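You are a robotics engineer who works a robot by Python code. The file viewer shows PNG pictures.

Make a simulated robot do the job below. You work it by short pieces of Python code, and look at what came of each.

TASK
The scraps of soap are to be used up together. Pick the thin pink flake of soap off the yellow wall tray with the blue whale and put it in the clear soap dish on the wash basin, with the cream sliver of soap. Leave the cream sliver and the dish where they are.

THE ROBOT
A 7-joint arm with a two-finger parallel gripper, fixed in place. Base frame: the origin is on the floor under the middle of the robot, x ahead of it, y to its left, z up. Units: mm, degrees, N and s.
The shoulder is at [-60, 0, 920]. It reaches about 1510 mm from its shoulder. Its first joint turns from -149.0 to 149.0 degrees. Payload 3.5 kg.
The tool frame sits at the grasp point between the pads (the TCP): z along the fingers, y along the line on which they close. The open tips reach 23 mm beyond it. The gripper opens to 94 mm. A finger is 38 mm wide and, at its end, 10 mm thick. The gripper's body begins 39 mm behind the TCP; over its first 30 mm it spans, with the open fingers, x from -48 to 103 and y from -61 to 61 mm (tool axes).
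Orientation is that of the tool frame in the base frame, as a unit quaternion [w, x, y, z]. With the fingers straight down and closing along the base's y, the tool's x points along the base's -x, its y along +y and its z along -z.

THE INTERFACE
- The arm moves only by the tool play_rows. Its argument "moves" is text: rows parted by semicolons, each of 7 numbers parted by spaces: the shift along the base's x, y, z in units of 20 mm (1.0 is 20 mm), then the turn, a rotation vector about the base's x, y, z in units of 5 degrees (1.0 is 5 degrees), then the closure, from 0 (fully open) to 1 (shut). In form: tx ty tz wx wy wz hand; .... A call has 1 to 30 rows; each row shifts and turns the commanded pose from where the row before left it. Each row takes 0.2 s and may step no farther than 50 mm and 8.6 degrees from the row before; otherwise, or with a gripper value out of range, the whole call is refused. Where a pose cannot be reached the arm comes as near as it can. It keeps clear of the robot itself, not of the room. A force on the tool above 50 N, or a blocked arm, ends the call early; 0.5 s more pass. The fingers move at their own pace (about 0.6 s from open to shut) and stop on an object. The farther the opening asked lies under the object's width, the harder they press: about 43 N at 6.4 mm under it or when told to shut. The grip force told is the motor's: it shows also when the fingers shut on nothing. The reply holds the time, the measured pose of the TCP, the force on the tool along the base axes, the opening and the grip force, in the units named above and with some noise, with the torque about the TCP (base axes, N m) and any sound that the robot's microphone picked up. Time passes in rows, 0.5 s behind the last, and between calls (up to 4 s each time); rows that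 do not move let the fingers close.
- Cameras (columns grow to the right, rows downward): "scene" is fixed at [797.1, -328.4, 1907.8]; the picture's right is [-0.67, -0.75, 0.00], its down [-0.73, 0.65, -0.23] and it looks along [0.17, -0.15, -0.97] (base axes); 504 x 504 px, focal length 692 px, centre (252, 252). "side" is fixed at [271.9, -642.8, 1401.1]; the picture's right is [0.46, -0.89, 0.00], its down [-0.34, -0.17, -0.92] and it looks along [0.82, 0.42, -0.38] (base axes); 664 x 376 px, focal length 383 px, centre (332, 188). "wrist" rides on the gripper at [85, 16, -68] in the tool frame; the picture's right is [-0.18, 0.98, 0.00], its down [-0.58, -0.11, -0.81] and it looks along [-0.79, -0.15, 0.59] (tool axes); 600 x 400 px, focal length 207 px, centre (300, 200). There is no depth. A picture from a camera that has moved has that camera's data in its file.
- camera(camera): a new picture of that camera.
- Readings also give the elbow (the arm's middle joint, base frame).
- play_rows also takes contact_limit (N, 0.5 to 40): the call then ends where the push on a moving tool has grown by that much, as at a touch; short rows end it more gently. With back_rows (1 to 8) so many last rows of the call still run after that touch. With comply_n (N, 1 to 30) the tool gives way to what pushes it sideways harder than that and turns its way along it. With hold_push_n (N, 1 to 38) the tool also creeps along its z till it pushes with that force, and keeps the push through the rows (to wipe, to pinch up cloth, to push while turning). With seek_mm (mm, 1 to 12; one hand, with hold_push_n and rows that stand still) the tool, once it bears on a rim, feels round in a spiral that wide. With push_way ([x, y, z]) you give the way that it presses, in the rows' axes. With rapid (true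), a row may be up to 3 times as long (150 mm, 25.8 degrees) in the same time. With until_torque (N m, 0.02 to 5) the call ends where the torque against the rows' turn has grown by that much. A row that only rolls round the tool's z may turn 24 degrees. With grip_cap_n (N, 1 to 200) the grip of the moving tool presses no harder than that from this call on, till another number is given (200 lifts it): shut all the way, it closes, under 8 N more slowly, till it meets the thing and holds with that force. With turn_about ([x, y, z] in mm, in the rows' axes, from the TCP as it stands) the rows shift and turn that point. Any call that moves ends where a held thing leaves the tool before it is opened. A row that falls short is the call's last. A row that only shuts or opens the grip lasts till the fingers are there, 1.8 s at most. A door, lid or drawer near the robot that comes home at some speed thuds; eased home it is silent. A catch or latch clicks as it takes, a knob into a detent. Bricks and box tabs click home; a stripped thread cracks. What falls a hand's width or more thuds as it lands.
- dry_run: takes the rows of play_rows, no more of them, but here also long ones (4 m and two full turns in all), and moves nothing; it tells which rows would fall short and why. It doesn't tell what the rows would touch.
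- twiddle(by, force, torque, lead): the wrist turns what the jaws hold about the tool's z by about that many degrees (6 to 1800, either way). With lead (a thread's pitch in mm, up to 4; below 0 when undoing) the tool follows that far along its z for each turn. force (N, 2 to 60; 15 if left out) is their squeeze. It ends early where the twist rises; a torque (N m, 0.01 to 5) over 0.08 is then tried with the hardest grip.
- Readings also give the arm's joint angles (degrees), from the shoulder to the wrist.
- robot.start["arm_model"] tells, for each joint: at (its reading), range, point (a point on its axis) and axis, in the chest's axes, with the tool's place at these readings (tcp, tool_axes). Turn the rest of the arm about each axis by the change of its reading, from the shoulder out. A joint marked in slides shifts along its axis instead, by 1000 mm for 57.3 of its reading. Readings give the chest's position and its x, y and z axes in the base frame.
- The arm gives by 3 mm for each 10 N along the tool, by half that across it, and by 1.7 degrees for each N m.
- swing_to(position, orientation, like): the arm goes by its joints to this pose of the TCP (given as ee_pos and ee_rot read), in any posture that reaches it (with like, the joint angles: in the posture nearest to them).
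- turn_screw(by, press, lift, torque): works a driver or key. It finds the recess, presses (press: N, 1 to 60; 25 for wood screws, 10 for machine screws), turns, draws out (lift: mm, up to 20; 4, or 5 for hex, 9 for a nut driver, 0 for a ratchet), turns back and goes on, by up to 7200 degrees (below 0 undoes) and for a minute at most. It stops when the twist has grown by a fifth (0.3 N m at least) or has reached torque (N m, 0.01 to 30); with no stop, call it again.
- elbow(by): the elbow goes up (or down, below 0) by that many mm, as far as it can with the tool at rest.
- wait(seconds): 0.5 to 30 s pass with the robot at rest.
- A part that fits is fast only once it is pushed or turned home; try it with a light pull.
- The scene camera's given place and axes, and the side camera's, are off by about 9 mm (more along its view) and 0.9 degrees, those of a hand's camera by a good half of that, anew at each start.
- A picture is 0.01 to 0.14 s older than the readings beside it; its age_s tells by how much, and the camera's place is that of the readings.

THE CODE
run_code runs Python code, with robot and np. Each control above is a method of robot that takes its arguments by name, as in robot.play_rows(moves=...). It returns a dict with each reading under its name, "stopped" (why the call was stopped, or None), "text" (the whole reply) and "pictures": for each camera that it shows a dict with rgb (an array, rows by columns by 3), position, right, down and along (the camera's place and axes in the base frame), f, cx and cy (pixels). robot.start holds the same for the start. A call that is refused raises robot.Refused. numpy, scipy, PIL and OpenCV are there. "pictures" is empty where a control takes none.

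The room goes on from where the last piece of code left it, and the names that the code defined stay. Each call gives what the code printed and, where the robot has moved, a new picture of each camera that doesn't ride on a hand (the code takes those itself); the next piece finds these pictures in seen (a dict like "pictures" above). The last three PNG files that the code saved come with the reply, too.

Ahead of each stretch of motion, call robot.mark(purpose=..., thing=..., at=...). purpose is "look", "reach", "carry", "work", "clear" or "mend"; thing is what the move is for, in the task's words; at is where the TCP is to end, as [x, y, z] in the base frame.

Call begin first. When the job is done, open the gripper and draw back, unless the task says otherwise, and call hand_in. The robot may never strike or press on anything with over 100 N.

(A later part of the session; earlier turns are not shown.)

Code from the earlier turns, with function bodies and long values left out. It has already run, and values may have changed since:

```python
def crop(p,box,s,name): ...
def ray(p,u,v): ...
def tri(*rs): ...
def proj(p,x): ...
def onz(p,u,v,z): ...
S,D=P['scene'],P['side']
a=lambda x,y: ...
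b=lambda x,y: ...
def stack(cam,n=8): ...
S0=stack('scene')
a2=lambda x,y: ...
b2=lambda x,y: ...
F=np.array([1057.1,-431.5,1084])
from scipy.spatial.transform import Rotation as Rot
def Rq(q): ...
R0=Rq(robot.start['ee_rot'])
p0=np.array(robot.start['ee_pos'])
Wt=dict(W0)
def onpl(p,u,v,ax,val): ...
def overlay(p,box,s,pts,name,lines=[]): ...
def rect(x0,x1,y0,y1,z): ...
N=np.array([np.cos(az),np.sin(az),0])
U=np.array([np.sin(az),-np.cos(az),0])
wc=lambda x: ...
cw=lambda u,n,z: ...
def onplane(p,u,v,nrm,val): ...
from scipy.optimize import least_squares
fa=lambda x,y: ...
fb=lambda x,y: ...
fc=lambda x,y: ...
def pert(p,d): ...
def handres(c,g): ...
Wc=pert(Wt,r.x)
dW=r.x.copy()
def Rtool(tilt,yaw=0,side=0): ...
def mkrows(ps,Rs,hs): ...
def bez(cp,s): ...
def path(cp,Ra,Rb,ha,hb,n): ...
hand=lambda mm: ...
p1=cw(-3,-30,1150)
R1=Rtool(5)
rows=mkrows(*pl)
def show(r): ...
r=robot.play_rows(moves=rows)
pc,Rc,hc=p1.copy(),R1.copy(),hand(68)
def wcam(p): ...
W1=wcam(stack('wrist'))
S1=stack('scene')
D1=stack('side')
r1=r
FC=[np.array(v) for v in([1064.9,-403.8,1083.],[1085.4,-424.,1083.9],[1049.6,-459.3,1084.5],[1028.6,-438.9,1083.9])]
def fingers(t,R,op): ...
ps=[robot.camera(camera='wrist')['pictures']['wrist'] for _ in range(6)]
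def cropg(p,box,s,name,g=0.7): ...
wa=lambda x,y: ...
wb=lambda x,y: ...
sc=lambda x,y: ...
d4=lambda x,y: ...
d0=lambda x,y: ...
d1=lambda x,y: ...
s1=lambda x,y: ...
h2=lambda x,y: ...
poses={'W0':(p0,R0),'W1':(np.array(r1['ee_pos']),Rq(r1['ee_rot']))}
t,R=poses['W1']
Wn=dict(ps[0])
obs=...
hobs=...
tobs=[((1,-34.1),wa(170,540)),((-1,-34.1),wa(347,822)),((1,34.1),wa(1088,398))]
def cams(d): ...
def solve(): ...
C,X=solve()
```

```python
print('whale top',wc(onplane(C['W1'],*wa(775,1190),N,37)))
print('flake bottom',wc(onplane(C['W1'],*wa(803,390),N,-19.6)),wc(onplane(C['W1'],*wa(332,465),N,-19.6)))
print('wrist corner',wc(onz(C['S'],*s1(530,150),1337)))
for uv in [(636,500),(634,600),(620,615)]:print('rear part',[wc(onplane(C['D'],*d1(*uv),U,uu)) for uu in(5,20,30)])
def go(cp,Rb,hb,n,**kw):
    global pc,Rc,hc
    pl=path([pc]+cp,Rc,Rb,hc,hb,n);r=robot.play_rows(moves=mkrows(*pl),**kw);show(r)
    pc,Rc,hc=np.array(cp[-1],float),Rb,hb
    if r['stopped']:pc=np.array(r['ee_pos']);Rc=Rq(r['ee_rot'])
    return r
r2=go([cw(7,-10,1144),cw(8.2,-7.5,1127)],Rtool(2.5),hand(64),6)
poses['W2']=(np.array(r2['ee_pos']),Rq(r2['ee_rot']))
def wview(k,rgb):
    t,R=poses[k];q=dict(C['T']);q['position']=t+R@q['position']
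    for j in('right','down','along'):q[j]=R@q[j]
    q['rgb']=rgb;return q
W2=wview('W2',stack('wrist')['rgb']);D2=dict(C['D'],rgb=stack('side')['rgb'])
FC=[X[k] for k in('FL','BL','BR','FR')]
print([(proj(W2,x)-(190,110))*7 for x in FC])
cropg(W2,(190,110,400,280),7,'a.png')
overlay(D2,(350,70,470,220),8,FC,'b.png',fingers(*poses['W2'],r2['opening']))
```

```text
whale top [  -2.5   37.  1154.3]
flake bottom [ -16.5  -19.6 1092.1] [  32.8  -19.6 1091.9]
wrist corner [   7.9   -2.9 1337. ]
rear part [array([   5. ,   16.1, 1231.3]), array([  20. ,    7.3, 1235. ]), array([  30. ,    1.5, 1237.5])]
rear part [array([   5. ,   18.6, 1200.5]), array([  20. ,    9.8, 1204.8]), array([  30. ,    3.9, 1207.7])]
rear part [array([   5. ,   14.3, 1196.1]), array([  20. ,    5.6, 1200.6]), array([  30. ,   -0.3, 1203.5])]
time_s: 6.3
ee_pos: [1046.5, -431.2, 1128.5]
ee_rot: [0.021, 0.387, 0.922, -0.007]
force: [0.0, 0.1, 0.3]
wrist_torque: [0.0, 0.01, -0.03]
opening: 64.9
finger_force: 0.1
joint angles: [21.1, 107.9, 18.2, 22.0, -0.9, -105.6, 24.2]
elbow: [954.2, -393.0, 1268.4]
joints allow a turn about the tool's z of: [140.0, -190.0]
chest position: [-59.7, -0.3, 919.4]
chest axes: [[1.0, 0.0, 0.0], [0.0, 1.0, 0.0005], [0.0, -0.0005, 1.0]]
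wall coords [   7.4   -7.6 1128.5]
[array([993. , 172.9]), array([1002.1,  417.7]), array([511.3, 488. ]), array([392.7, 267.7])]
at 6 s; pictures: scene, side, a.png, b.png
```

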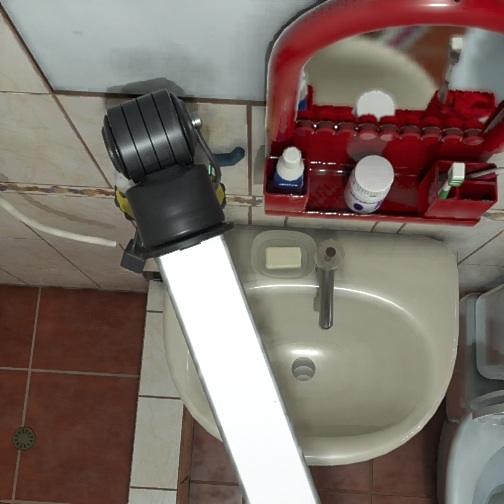

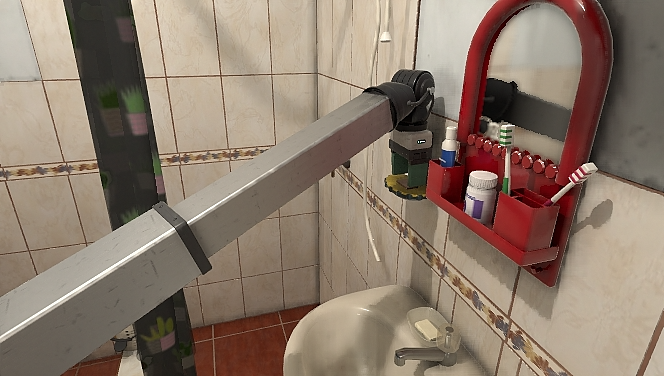

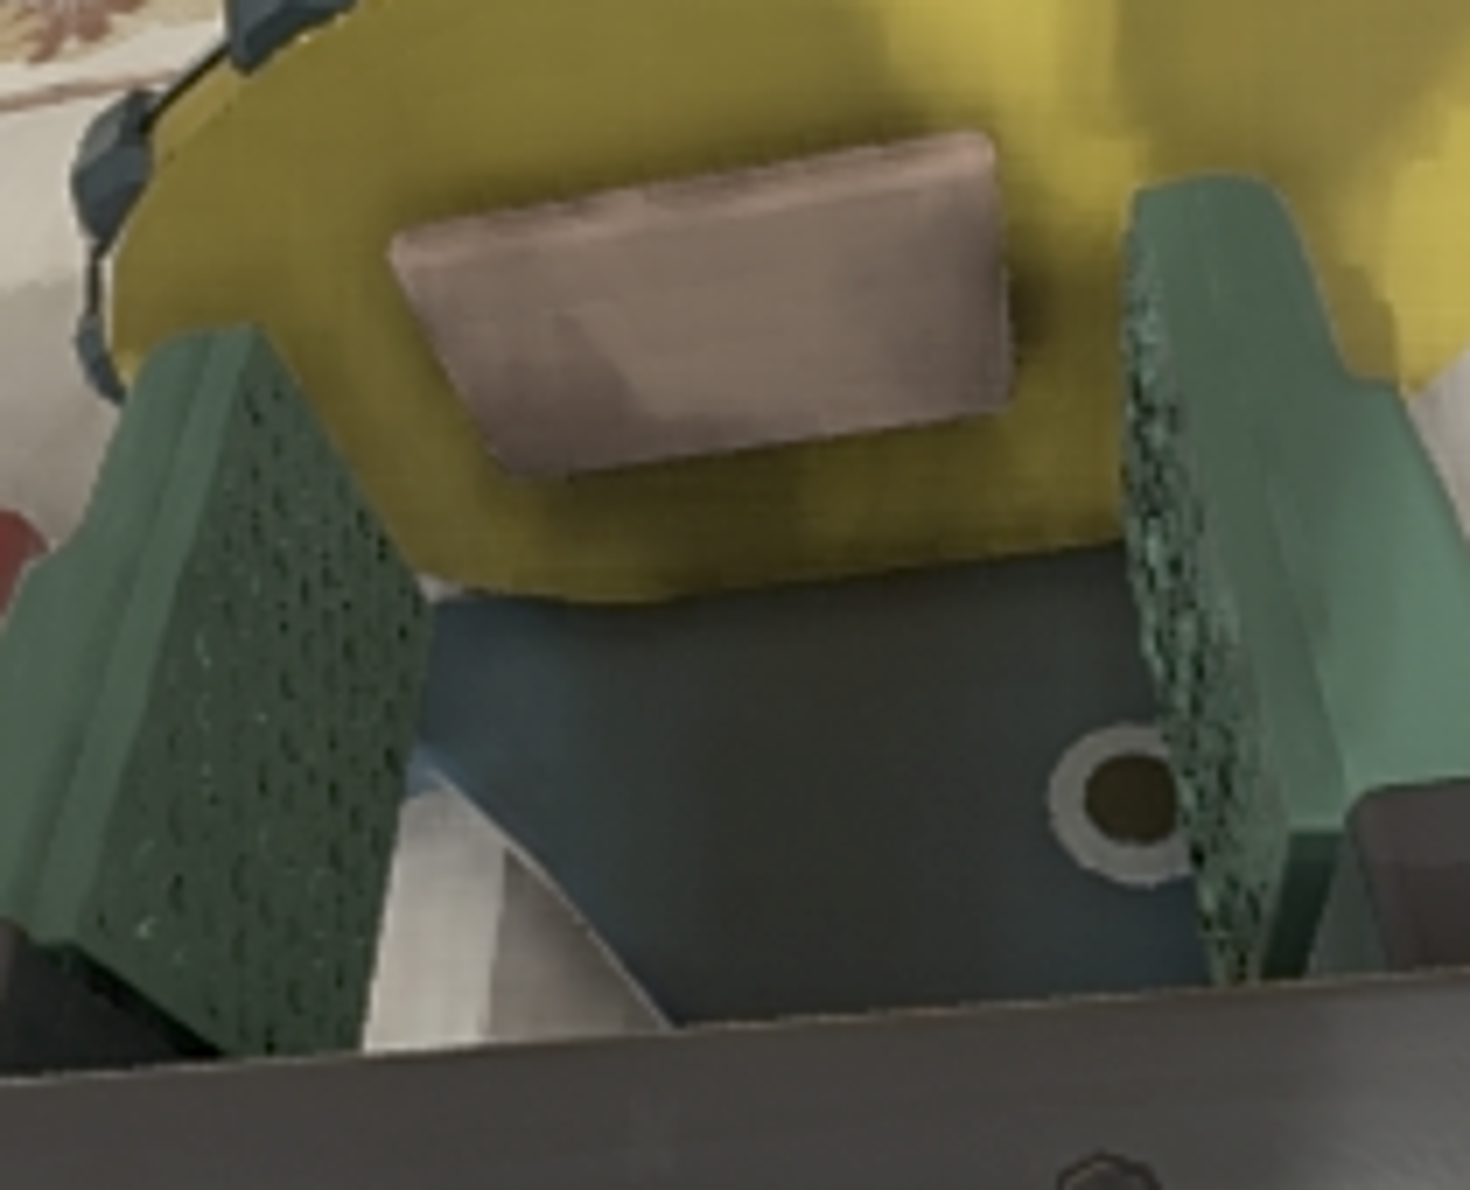

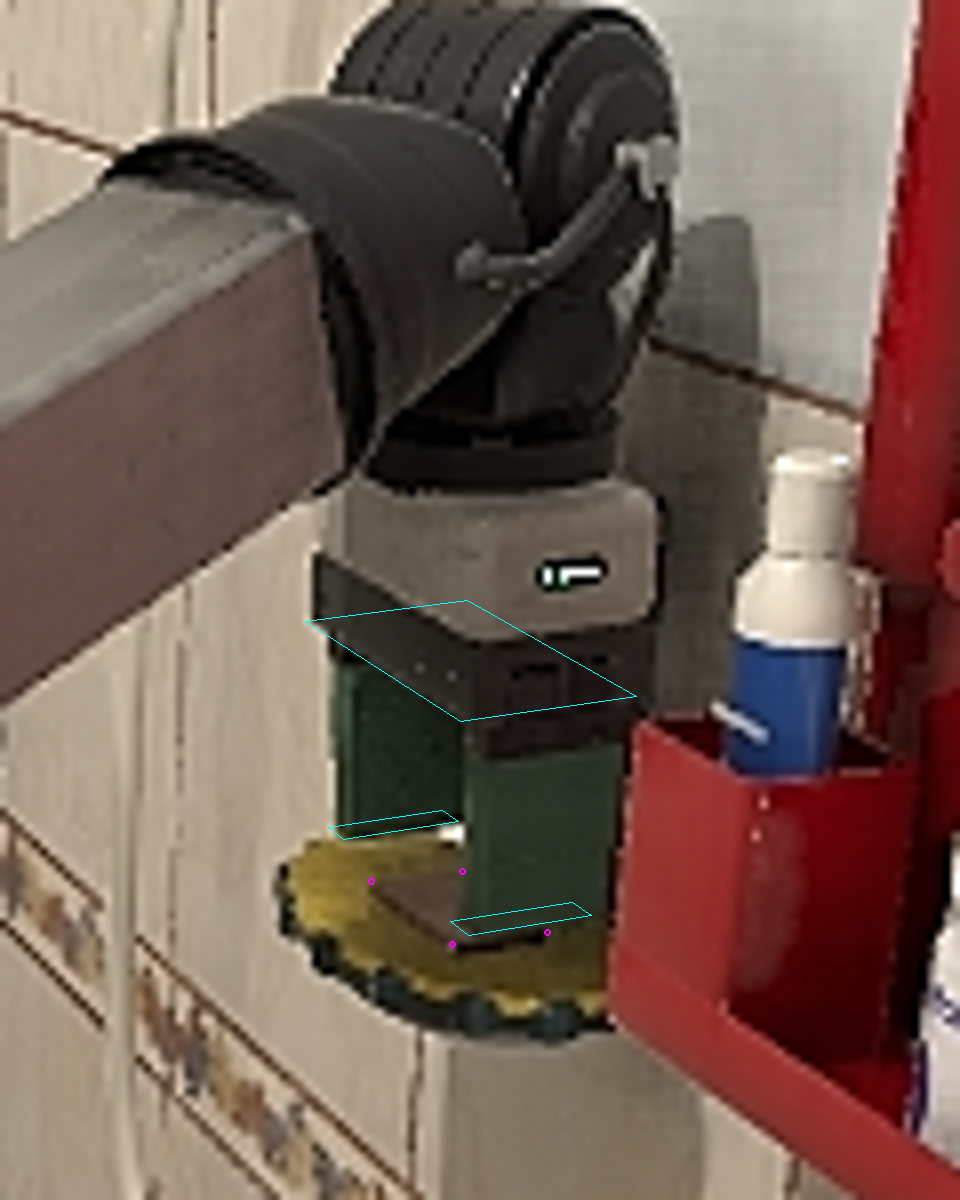

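```python
robot.mark(purpose='reach',thing='thin pink flake of soap',at=cw(8.2,-7.5,1116).round().tolist())
steps=[3,2.5,1.5,1]+[0.6]*15
rows='; '.join('0 0 %.4f 0 0 0 %.4f'%(-s/20,hc) for s in steps)
r3=robot.play_rows(moves=rows,contact_limit=2.5);show(r3)
poses['W3']=(np.array(r3['ee_pos']),Rq(r3['ee_rot']))
W3=wview('W3',stack('wrist')['rgb']);D3=dict(C['D'],rgb=stack('side')['rgb'])
cropg(W3,(190,110,400,280),7,'a.png')
cropg(D3,(375,140,445,210),14,'b.png')
```

```text
time_s: 9.4
ee_pos: [1046.5, -431.5, 1114.2]
ee_rot: [0.019, 0.387, 0.922, -0.007]
force: [-0.4, 0.8, 0.2]
wrist_torque: [0.02, 0.03, 0.0]
opening: 64.9
finger_force: 0.1
joint angles: [21.1, 107.3, 18.1, 21.9, -1.0, -105.1, 24.2]
elbow: [952.7, -392.0, 1258.1]
joints allow a turn about the tool's z of: [140.0, -190.0]
chest position: [-59.7, -0.2, 919.4]
chest axes: [[1.0, 0.0, 0.0], [0.0, 1.0, 0.0005], [0.0, -0.0005, 1.0]]
stopped in row 13: the force on the tool changed by as much as was asked; the commanded pose now lies on the row's line, as far along as the tool got
wall coords [   7.6   -7.4 1114.2]
at 9 s; pictures: scene, side, a.png, b.png
```

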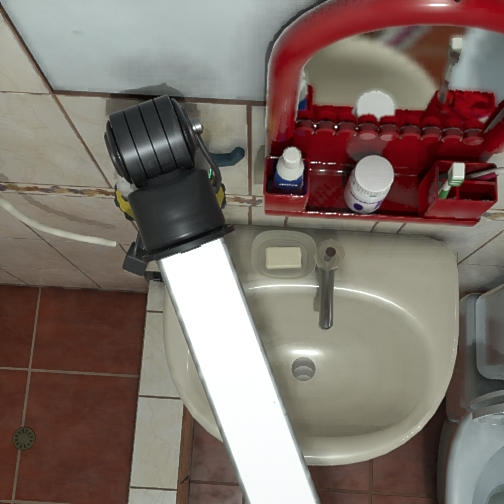

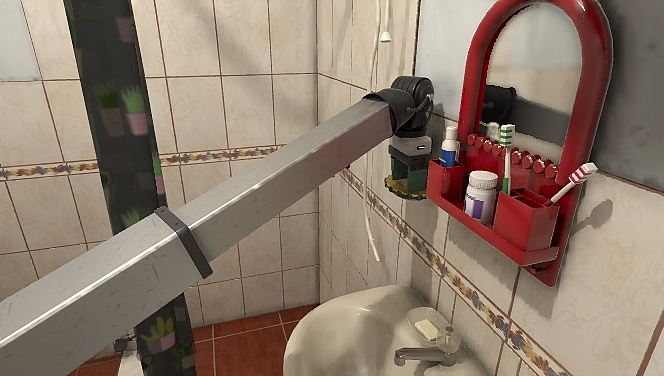

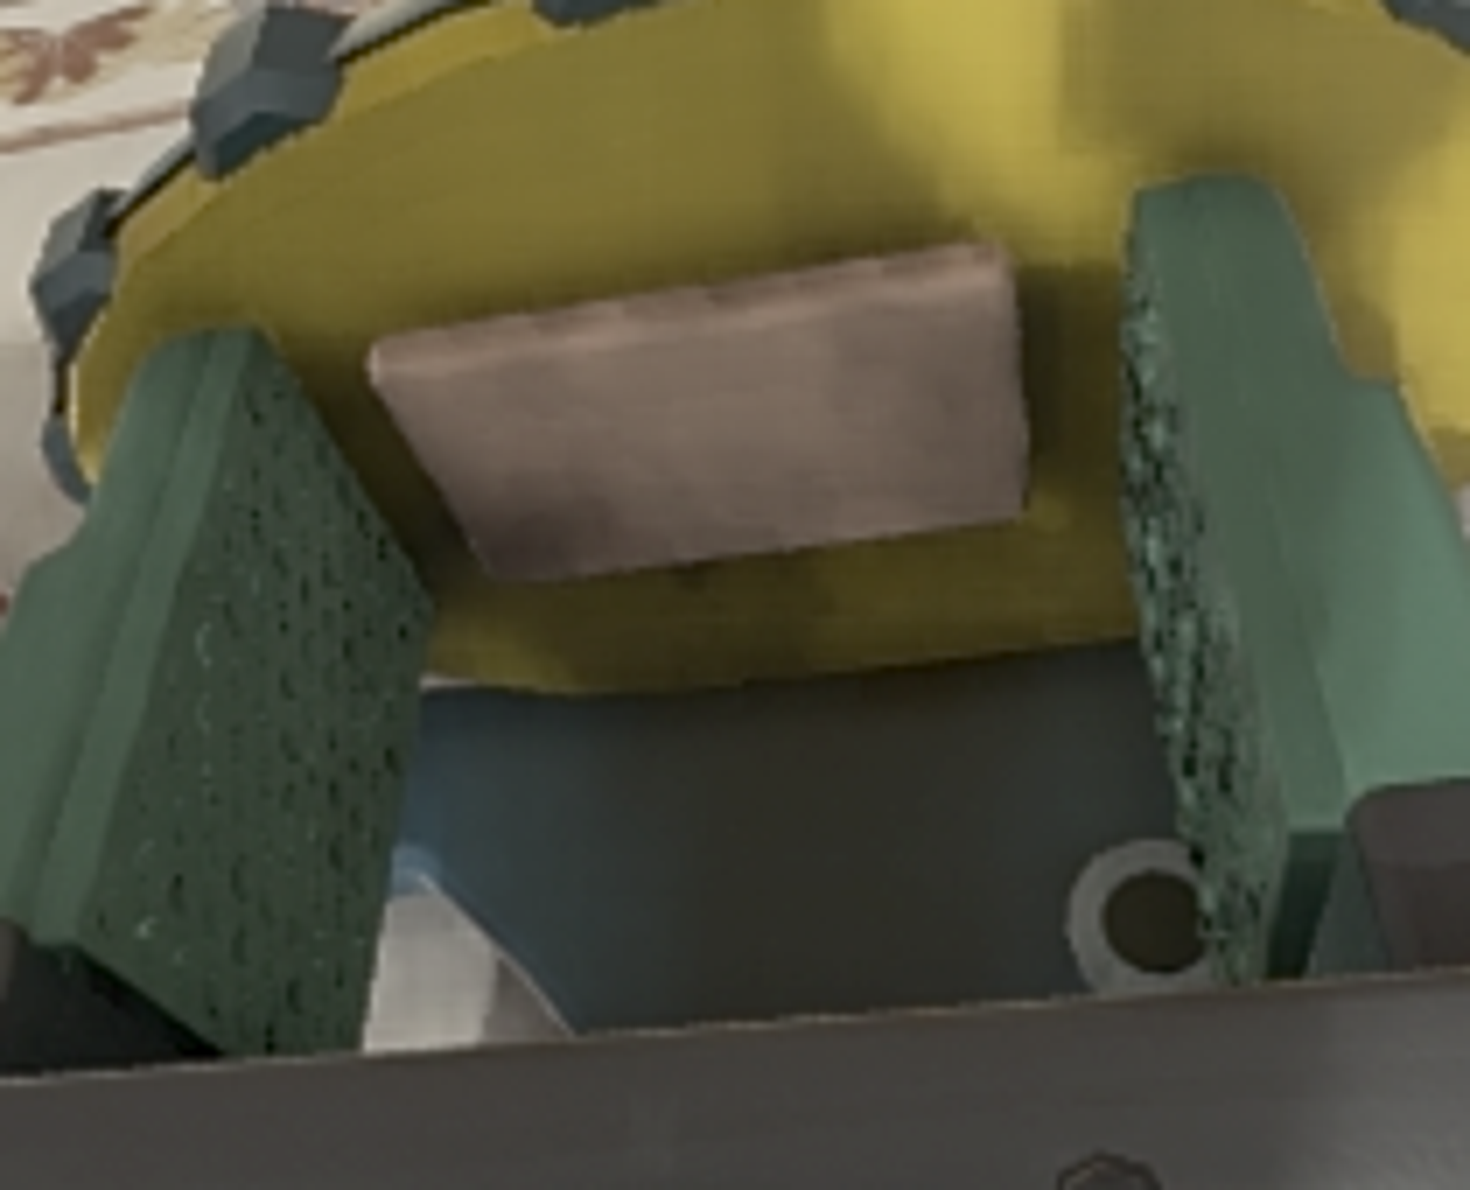

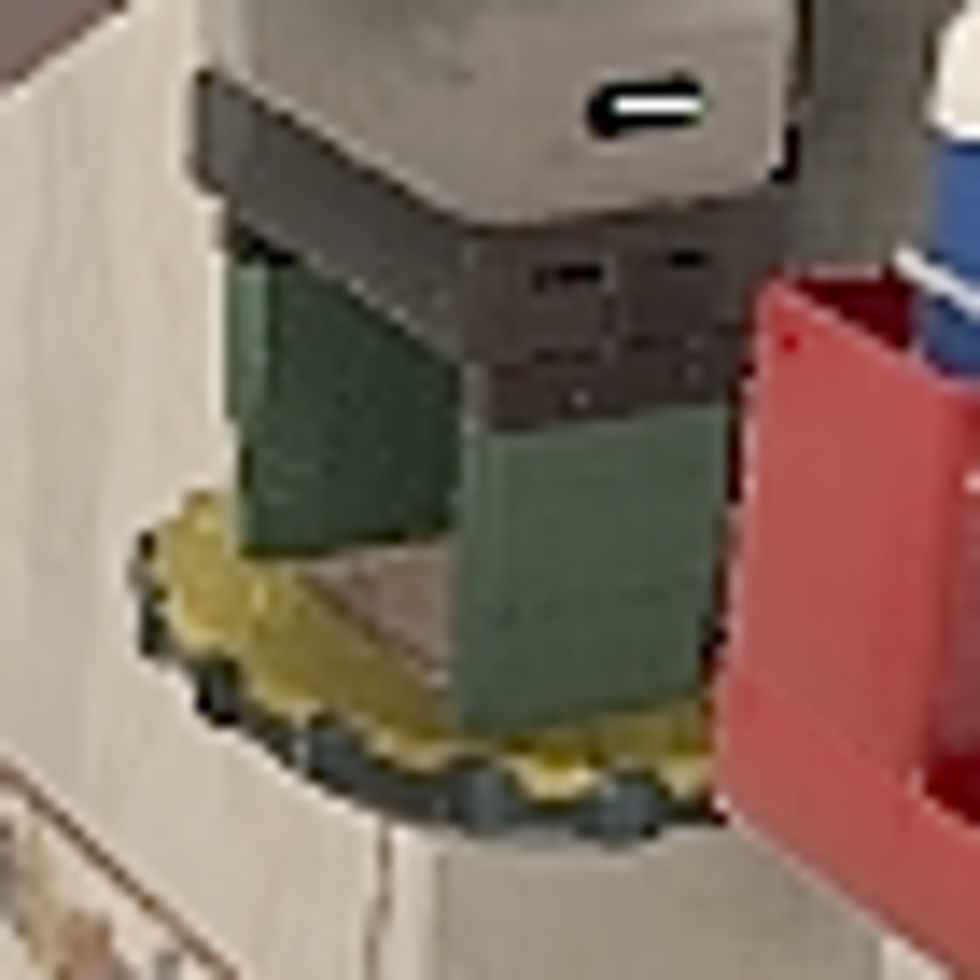

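```python
pc=np.array([*pc[:2],1114.2]);Rc=Rtool(2.5)
robot.mark(purpose='reach',thing='thin pink flake of soap',at=pc.round().tolist())
r4=robot.play_rows(moves='0 0 0 0 0 0 1; 0 0 0 0 0 0 1',grip_cap_n=7);show(r4);hc=1
poses['W4']=(np.array(r4['ee_pos']),Rq(r4['ee_rot']))
W4=wview('W4',stack('wrist')['rgb'])
cropg(W4,(190,110,400,280),6,'a.png')
```

```text
time_s: 11.2
ee_pos: [1046.8, -431.0, 1115.8]
ee_rot: [0.019, 0.388, 0.922, -0.007]
force: [0.5, -0.3, 0.1]
mean force: [-0.08, 0.18, 0.32]
wrist_torque: [0.02, 0.03, 0.02]
opening: 49.3
finger_force: 9.9
joint angles: [21.1, 107.3, 18.1, 21.9, -0.9, -105.2, 24.3]
elbow: [952.7, -392.0, 1258.1]
joints allow a turn about the tool's z of: [140.0, -190.0]
chest position: [-59.7, -0.3, 919.4]
chest axes: [[1.0, 0.0, 0.0], [0.0, 1.0, 0.0005], [0.0, -0.0005, 1.0]]
wall coords [   7.    -7.6 1115.8]
at 11 s; pictures: scene, side, a.png
```

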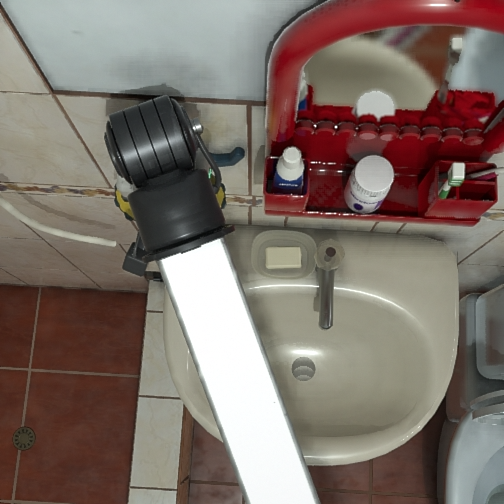

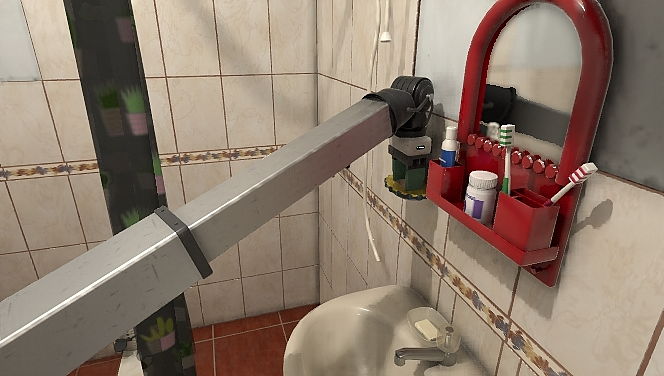

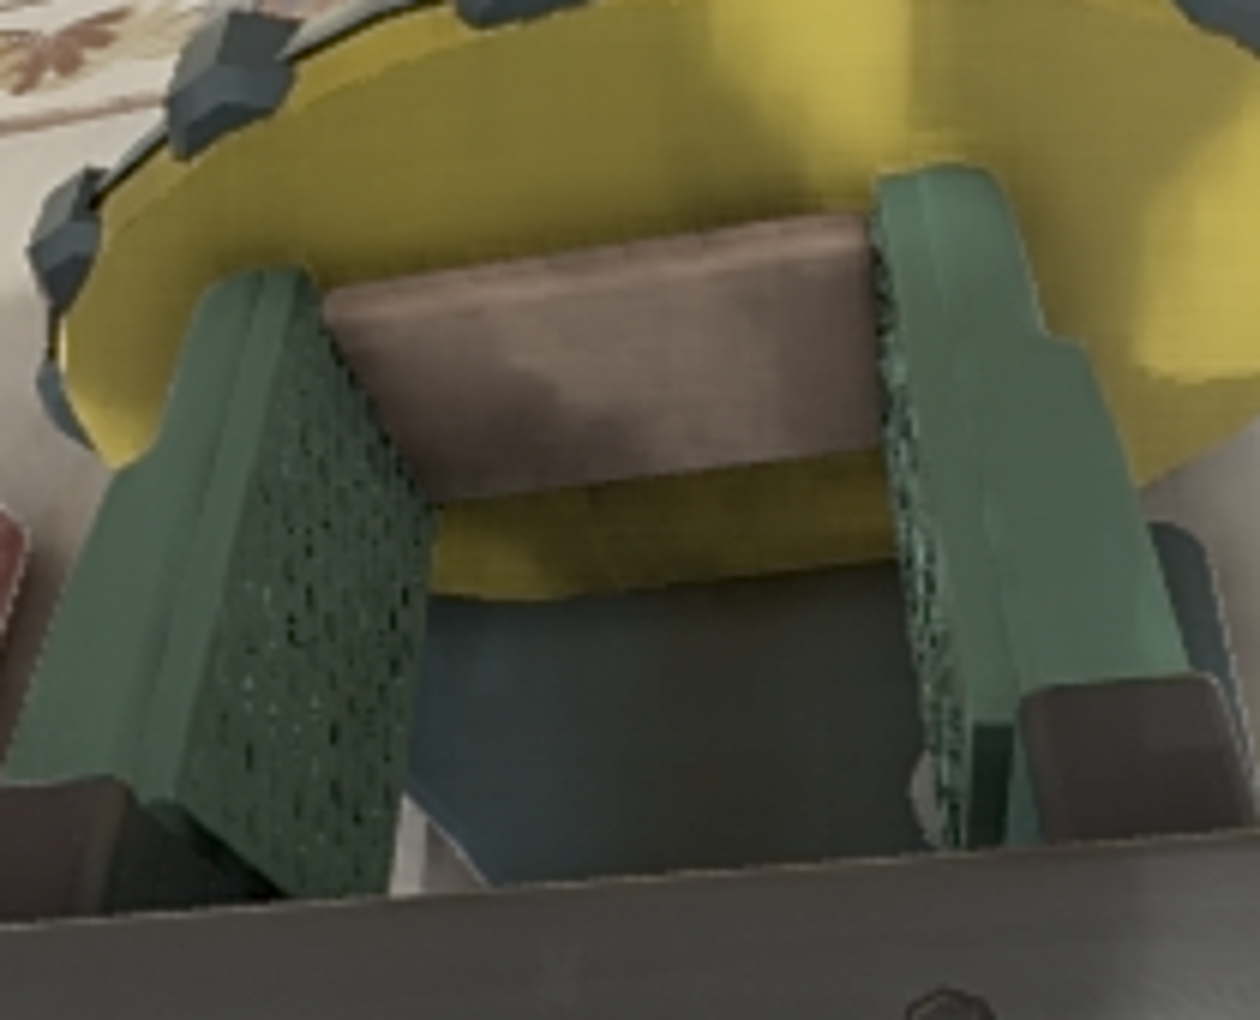

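```python
pc[2]=1115
robot.mark(purpose='carry',thing='thin pink flake of soap',at=cw(151,-7,838).round().tolist())
r5=go([cw(8.2,-7.5,1128),cw(8.2,-13,1136)],Rc,1,6)
poses['W5']=(np.array(r5['ee_pos']),Rq(r5['ee_rot']))
W5=wview('W5',stack('wrist')['rgb']);D5=dict(C['D'],rgb=stack('side')['rgb'])
cropg(W5,(190,110,400,280),6,'a.png')
cropg(D5,(375,140,445,210),12,'b.png')
crop(W5,(0,0,600,400),2,'c.png')
```

```text
time_s: 12.9
ee_pos: [1043.4, -427.7, 1137.5]
ee_rot: [0.019, 0.388, 0.922, -0.007]
force: [-0.1, -1.4, -0.8]
wrist_torque: [-0.02, 0.0, -0.04]
opening: 49.3
finger_force: 9.9
joint angles: [21.0, 108.4, 18.2, 21.9, -0.9, -106.2, 24.4]
elbow: [950.1, -385.8, 1280.3]
joints allow a turn about the tool's z of: [140.0, -190.0]
chest position: [-59.7, -0.3, 919.4]
chest axes: [[1.0, 0.0, 0.0], [0.0, 1.0, 0.0005], [0.0, -0.0005, 1.0]]
wall coords [   7.1  -12.3 1137.5]
at 13 s; pictures: scene, side, a.png, b.png, c.png
```

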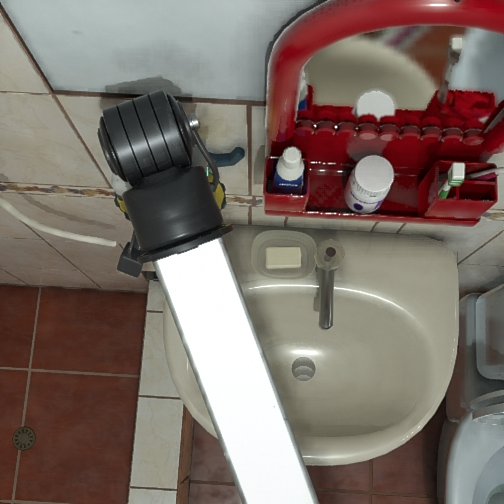

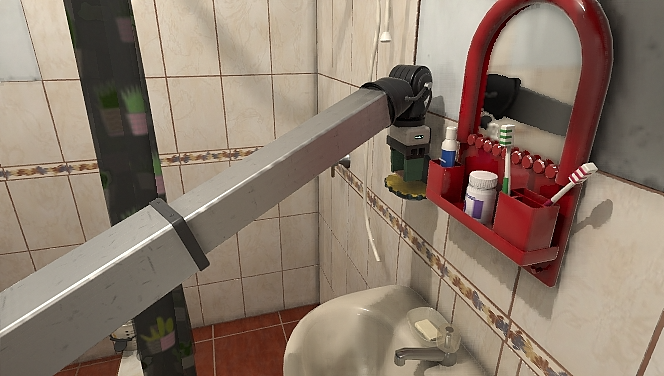

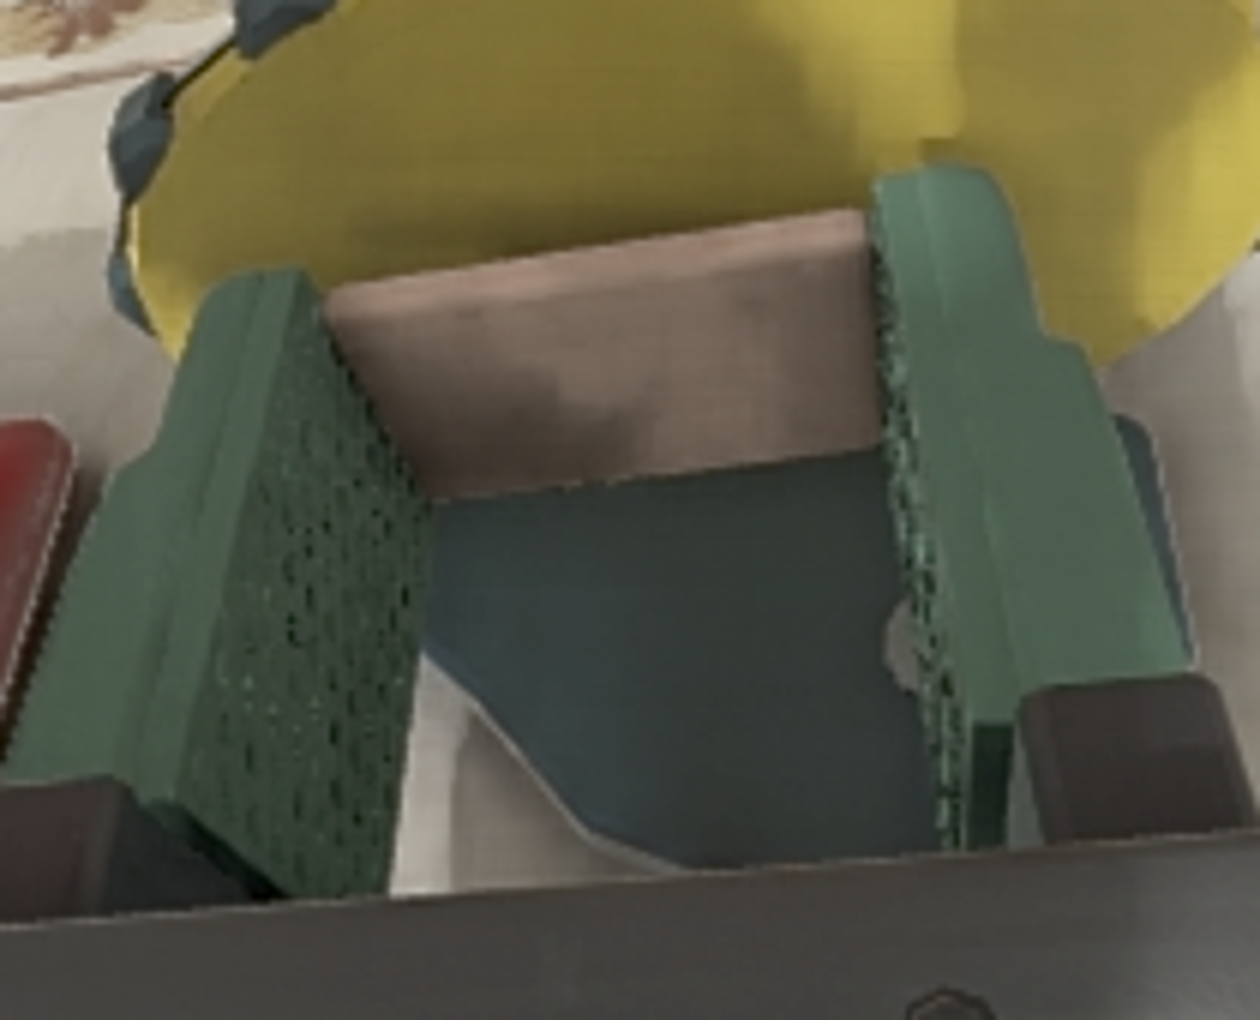

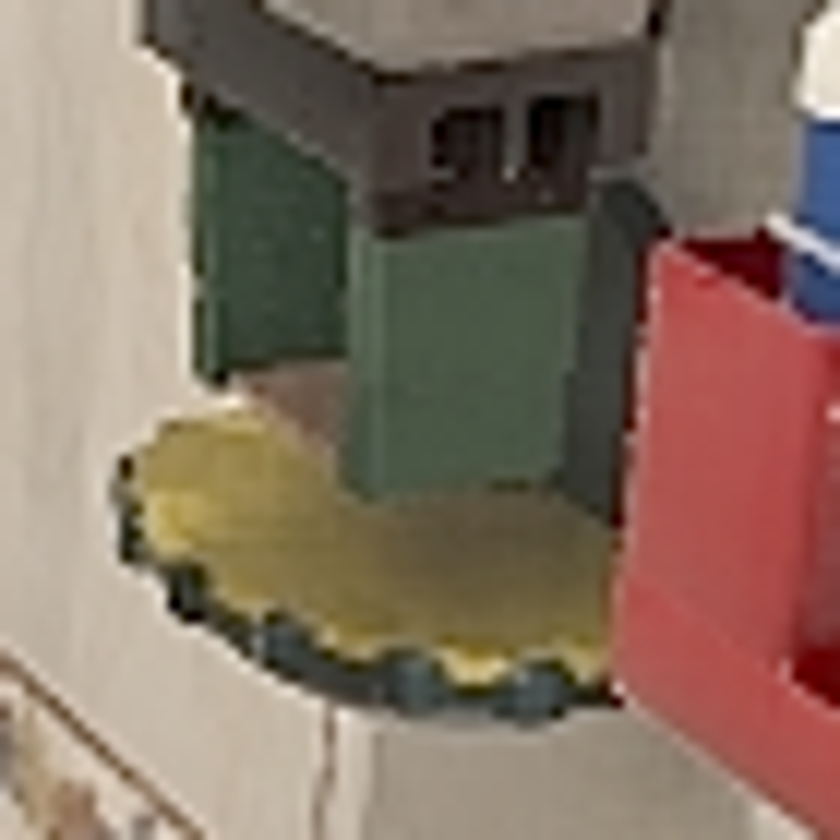

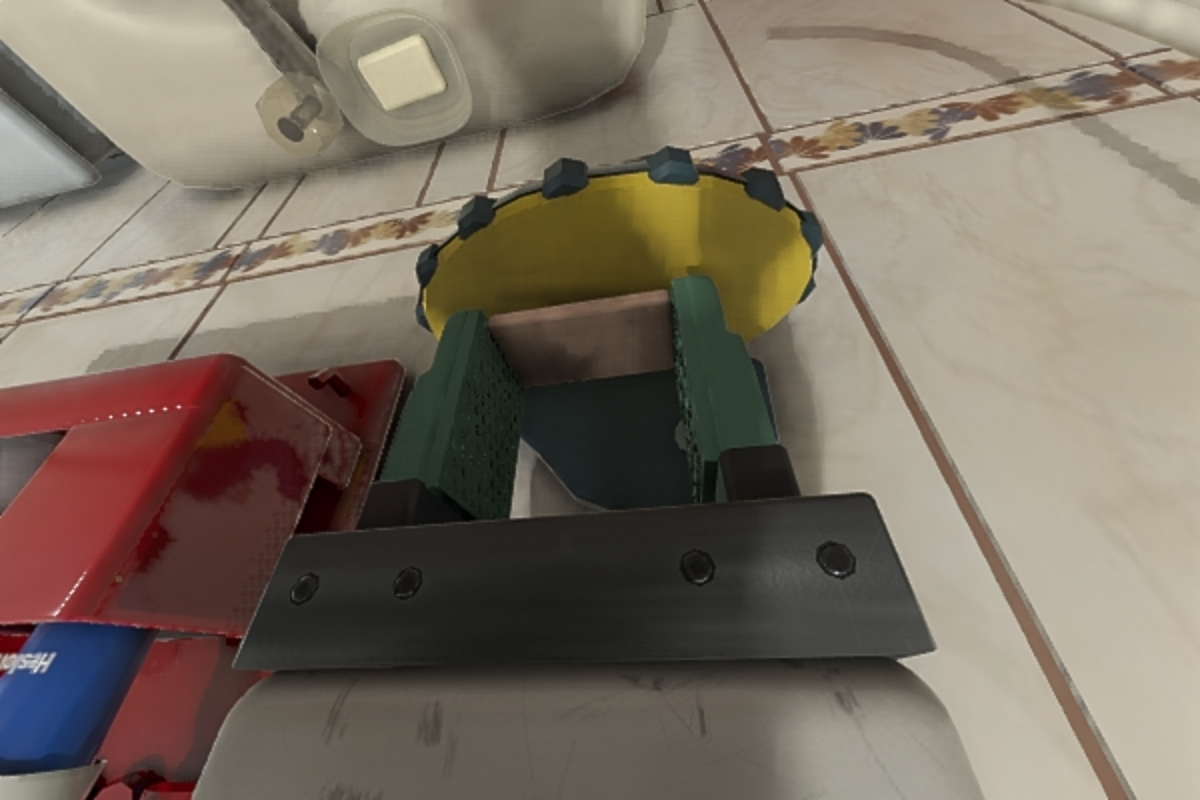

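```python
print('shelf bottom FL',[wc(onplane(W5,*h2(228,354),N,n)) for n in(-24,-20)])
print('plate corner',[wc(onplane(W5,*h2(398,361),N,n)) for n in(35,45)])
print('hook tip',[wc(onplane(W5,*h2(320,372),U,u)) for u in(125,135,145,155)])
print('hook base',[wc(onplane(W5,*h2(343,388),N,n)) for n in(35,42)])
print('tray front',wc(onz(W5,*h2(668,148),1086)))
print('side plate bottom',wc(onplane(C['D'],551.3,287,N,40)),'shelf bottom',wc(onplane(C['D'],520,266,N,-23)),wc(onplane(C['D'],426.5,197.5,N,-23)))
rimS=[(105,330),(125,215),(200,155),(350,132),(520,148),(640,200),(690,300),(670,440),(130,470)]
rimW=[(456,170),(470,260),(530,360),(600,450),(720,492),(870,470),(965,420),(993,350),(960,230),(520,100)]
rimD=[(270,350),(300,300),(380,270),(480,272),(570,308),(650,380),(300,440)]
for z in(820,828,836):
    print(z,'S',[wc(onz(C['S'],*a2(*p),z))[:2].round().tolist() for p in rimS])
    print(z,'W',[wc(onz(C['W1'],*wb(*p),z))[:2].round().tolist() for p in rimW])
    print(z,'D',[wc(onz(C['D'],*b2(*p),z))[:2].round().tolist() for p in rimD])
def rimres(q):
    o=[]
    for c,f,L in(('S',a2,rimS),('W1',wb,rimW),('D',b2,rimD)):
        for p in L:
            u,n,_=wc(onz(C[c],*f(*p),q[0]));o.append(((abs((u-q[1])/q[3])**q[5]+abs((n-q[2])/q[4])**q[5])**(1/q[5])-1)*45)
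    return o
rr=least_squares(rimres,[828,153,-5,52,38,2.6]);print(rr.x,np.std(rr.fun))
print('knob',wc(onz(C['S'],*a2(692,320),872)),wc(onz(C['S'],*a2(945,340),872)),wc(onz(C['S'],*a2(667,372),845)))
```

```text
shelf bottom FL [array([ 118.3,  -24. , 1110.8]), array([ 125.2,  -20. , 1106.3])]
plate corner [array([ 110.6,   35. , 1067.1]), array([ 119.7,   45. , 1057.4])]
hook tip [array([ 125. ,   12.1, 1089.1]), array([ 135. ,   20.2, 1081.3]), array([ 145. ,   28.4, 1073.4]), array([ 155. ,   36.5, 1065.6])]
hook base [array([ 135.7,   35. , 1079.5]), array([ 143.4,   42. , 1073.4])]
tray front [ -20.9  -46.6 1086. ]
side plate bottom [ 368.8   40.  1066.5] shelf bottom [ 366.   -23.  1112.4] [ 119.2  -23.  1109.9]
820 S [[102.0, -2.0], [104.0, 19.0], [117.0, 31.0], [143.0, 37.0], [174.0, 36.0], [196.0, 28.0], [205.0, 10.0], [203.0, -15.0], [108.0, -27.0]]
820 W [[201.0, -33.0], [210.0, -18.0], [212.0, 1.0], [209.0, 21.0], [187.0, 36.0], [148.0, 38.0], [120.0, 32.0], [107.0, 20.0], [103.0, -3.0], [180.0, -40.0]]
820 D [[108.0, -33.0], [95.0, -19.0], [91.0, 4.0], [98.0, 25.0], [115.0, 38.0], [141.0, 43.0], [135.0, -40.0]]
828 S [[102.0, -4.0], [104.0, 17.0], [117.0, 29.0], [143.0, 35.0], [173.0, 34.0], [195.0, 26.0], [205.0, 8.0], [202.0, -17.0], [108.0, -29.0]]
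828 W [[197.0, -35.0], [206.0, -20.0], [207.0, -1.0], [204.0, 18.0], [183.0, 32.0], [144.0, 35.0], [117.0, 29.0], [104.0, 17.0], [100.0, -5.0], [176.0, -42.0]]
828 D [[116.0, -38.0], [103.0, -24.0], [99.0, -2.0], [106.0, 19.0], [123.0, 33.0], [148.0, 37.0], [143.0, -45.0]]
836 S [[102.0, -6.0], [104.0, 15.0], [117.0, 27.0], [143.0, 33.0], [173.0, 32.0], [194.0, 24.0], [204.0, 7.0], [202.0, -19.0], [108.0, -31.0]]
836 W [[192.0, -36.0], [201.0, -23.0], [202.0, -4.0], [200.0, 15.0], [178.0, 29.0], [141.0, 32.0], [114.0, 26.0], [101.0, 14.0], [98.0, -8.0], [172.0, -44.0]]
836 D [[124.0, -43.0], [111.0, -29.0], [108.0, -7.0], [115.0, 14.0], [131.0, 27.0], [156.0, 31.0], [151.0, -50.0]]
[829.  153.4  -4.8  52.5  40.    2.7] 0.8719781010654536
knob [201.5  -5.8 872. ] [244.4  -6.3 872. ] [199.9  -8.8 845. ]
at 13 s; pictures: none, as the robot has not moved
```

```python
def boxpts(x0,x1,y0,y1,z0,z1,s=8):
    g=[np.linspace(a_,b_,max(2,int(abs(b_-a_)/s)+1)) for a_,b_ in((x0,x1),(y0,y1),(z0,z1))]
    return np.stack(np.meshgrid(*g),-1).reshape(-1,3)
def handpts(op):
    h=op/2
    return np.vstack([boxpts(-19,19,-h-10,h+10,0,23),boxpts(-19,19,-h-14,h+14,-39,0),boxpts(-28,28,-47,47,-95,-39),boxpts(-48,-28,-30,30,-95,-45),boxpts(28,103,-10,45,-100,-40),boxpts(-44,44,-55,55,-195,-95),boxpts(-28,28,-50,50,-210,-195)])
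OB={'tray':(-65,72,-50,52,1076,1098),'whale':(-50,95,36,52,1085,1156),'shelf':(116,372,-25,52,1106,1260),'plate':(110,372,34,52,1062,1700),'hook':(125,150,12,52,1072,1100),'wall':(-500,600,51,200,0,2000),'knob':(200,245,-29,16,800,873),'spout':(208,236,-130,0,800,852),'basin':(-50,500,-360,52,600,803),'dish':(101,206,-45,35,800,829)}
def clear(pl,op):
    H=handpts(op);best={k:(1e9,0) for k in OB}
    for i,(p,R) in enumerate(zip(pl[0],pl[1])):
        Q=p+H@R.T;Q=np.c_[(Q-F)@U,(Q-F)@N,Q[:,2]]
        for k,b_ in OB.items():
            lo=np.array(b_[0::2]);hi=np.array(b_[1::2]);d=np.linalg.norm(np.maximum(0,np.maximum(lo-Q,Q-hi)),axis=1).min()
            if d<best[k][0]:best[k]=(round(float(d),1),i)
    return best
cp=[cw(8,-120,1152),cw(15,-190,1120),cw(120,-150,905),cw(140,-80,872),cw(146,-14,864)]
R6=Rtool(3.5,yaw=4)
pl=path([pc]+cp,Rc,R6,1,1,26)
print(clear(path([pc]+cp,Rc,R6,1,1,100),50))
print([wc(x).round().tolist() for x in pl[0]])
print(robot.dry_run(moves=mkrows(*pl))['text'])
```

```text
{'tray': (1.5, 73), 'whale': (27.2, 0), 'shelf': (22.5, 81), 'plate': (12.2, 100), 'hook': (9.7, 91), 'wall': (17.9, 100), 'knob': (13.8, 99), 'spout': (24.3, 99), 'basin': (36.9, 100), 'dish': (10.9, 100)}
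[[8.0, -13.0, 1136.0], [8.0, -15.0, 1136.0], [8.0, -20.0, 1137.0], [8.0, -28.0, 1138.0], [8.0, -39.0, 1139.0], [9.0, -53.0, 1139.0], [10.0, -70.0, 1137.0], [13.0, -88.0, 1132.0], [18.0, -106.0, 1122.0], [25.0, -121.0, 1106.0], [35.0, -132.0, 1086.0], [46.0, -138.0, 1063.0], [57.0, -140.0, 1039.0], [69.0, -139.0, 1014.0], [81.0, -134.0, 990.0], [92.0, -128.0, 966.0], [103.0, -119.0, 945.0], [113.0, -108.0, 925.0], [122.0, -95.0, 907.0], [129.0, -81.0, 893.0], [135.0, -66.0, 882.0], [140.0, -52.0, 874.0], [143.0, -39.0, 869.0], [144.0, -28.0, 866.0], [145.0, -20.0, 865.0], [146.0, -16.0, 864.0], [146.0, -14.0, 864.0]]
every row is in reach
at 13 s; pictures: scene, side
```

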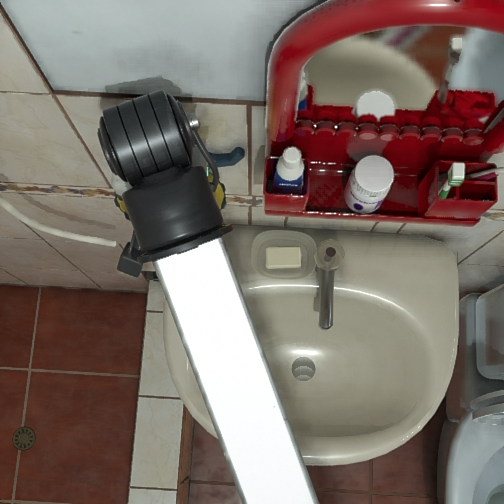

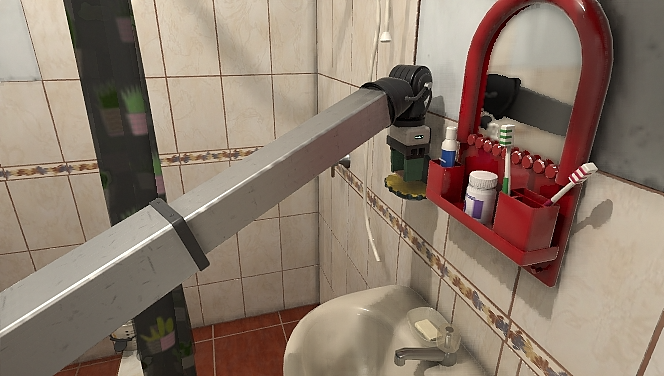

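```python
cp=[cw(8,-120,1152),cw(25,-180,1125),cw(135,-170,905),cw(143,-105,870),cw(146,-20,865)]
cl=clear(path([pc]+cp,Rc,R6,1,1,100),50);print(cl)
if min(v[0] for v in cl.values())>10:
    robot.mark(purpose='carry',thing='thin pink flake of soap',at=cw(150,-7,838).round().tolist())
    r6=go(cp,R6,1,26)
    poses['W6']=(np.array(r6['ee_pos']),Rq(r6['ee_rot']))
    W6=wview('W6',stack('wrist')['rgb']);D6=dict(C['D'],rgb=stack('side')['rgb'])
    CC=[X[k] for k in('cFL','cBL','cBR','cFR','knob')]
    print([(proj(W6,x)-(100,60))*4 for x in CC])
    overlay(W6,(100,60,440,300),4,CC,'a.png')
    overlay(D6,(340,190,490,376),6,CC,'b.png',fingers(*poses['W6'],r6['opening']))
```

```text
{'tray': (10.9, 76), 'whale': (27.2, 0), 'shelf': (26.5, 84), 'plate': (18.2, 100), 'hook': (9.6, 97), 'wall': (18.0, 0), 'knob': (14.4, 99), 'spout': (24.8, 100), 'basin': (37.9, 100), 'dish': (11.9, 100)}
at 13 s; pictures: none, as the robot has not moved
```

```python
cp=[cw(8,-120,1152),cw(25,-180,1125),cw(135,-175,905),cw(143,-110,868),cw(146,-24,864)]
cl=clear(path([pc]+cp,Rc,R6,1,1,100),50);print(cl)
if min(v[0] for v in cl.values())>10:
    robot.mark(purpose='carry',thing='thin pink flake of soap',at=cw(150,-7,838).round().tolist())
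    r6=go(cp,R6,1,26)
    poses['W6']=(np.array(r6['ee_pos']),Rq(r6['ee_rot']))
    W6=wview('W6',stack('wrist')['rgb']);D6=dict(C['D'],rgb=stack('side')['rgb'])
    CC=[X[k] for k in('cFL','cBL','cBR','cFR','knob')]
    print([(proj(W6,x)-(100,60))*4 for x in CC])
    overlay(W6,(100,60,440,300),4,CC,'a.png')
    overlay(D6,(340,190,490,376),6,CC,'b.png',fingers(*poses['W6'],r6['opening']))
```

```text
{'tray': (11.9, 76), 'whale': (27.2, 0), 'shelf': (28.5, 85), 'plate': (22.2, 100), 'hook': (11.3, 100), 'wall': (18.0, 0), 'knob': (14.5, 100), 'spout': (24.3, 98), 'basin': (36.9, 100), 'dish': (10.9, 100)}
time_s: 18.5
ee_pos: [938.6, -516.0, 865.4]
ee_rot: [0.027, 0.356, 0.934, -0.011]
force: [-0.2, 0.2, -0.7]
wrist_torque: [-0.02, 0.01, -0.03]
opening: 49.3
finger_force: 9.9
joint angles: [27.2, 96.1, 14.9, 18.3, -1.0, -92.9, 14.5]
elbow: [840.4, -461.1, 1026.6]
joints allow a turn about the tool's z of: [150.0, -180.0]
chest position: [-59.8, -0.4, 919.4]
chest axes: [[1.0, 0.0, 0.0001], [0.0, 1.0, 0.0007], [-0.0001, -0.0007, 1.0]]
wall coords [143.8 -22.5 865.4]
[array([869.4, 301.5]), array([889., 425.]), array([630.1, 464.4]), array([566.2, 354.5]), array([267.1, 708.4])]
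at 19 s; pictures: scene, side, a.png, b.png
```

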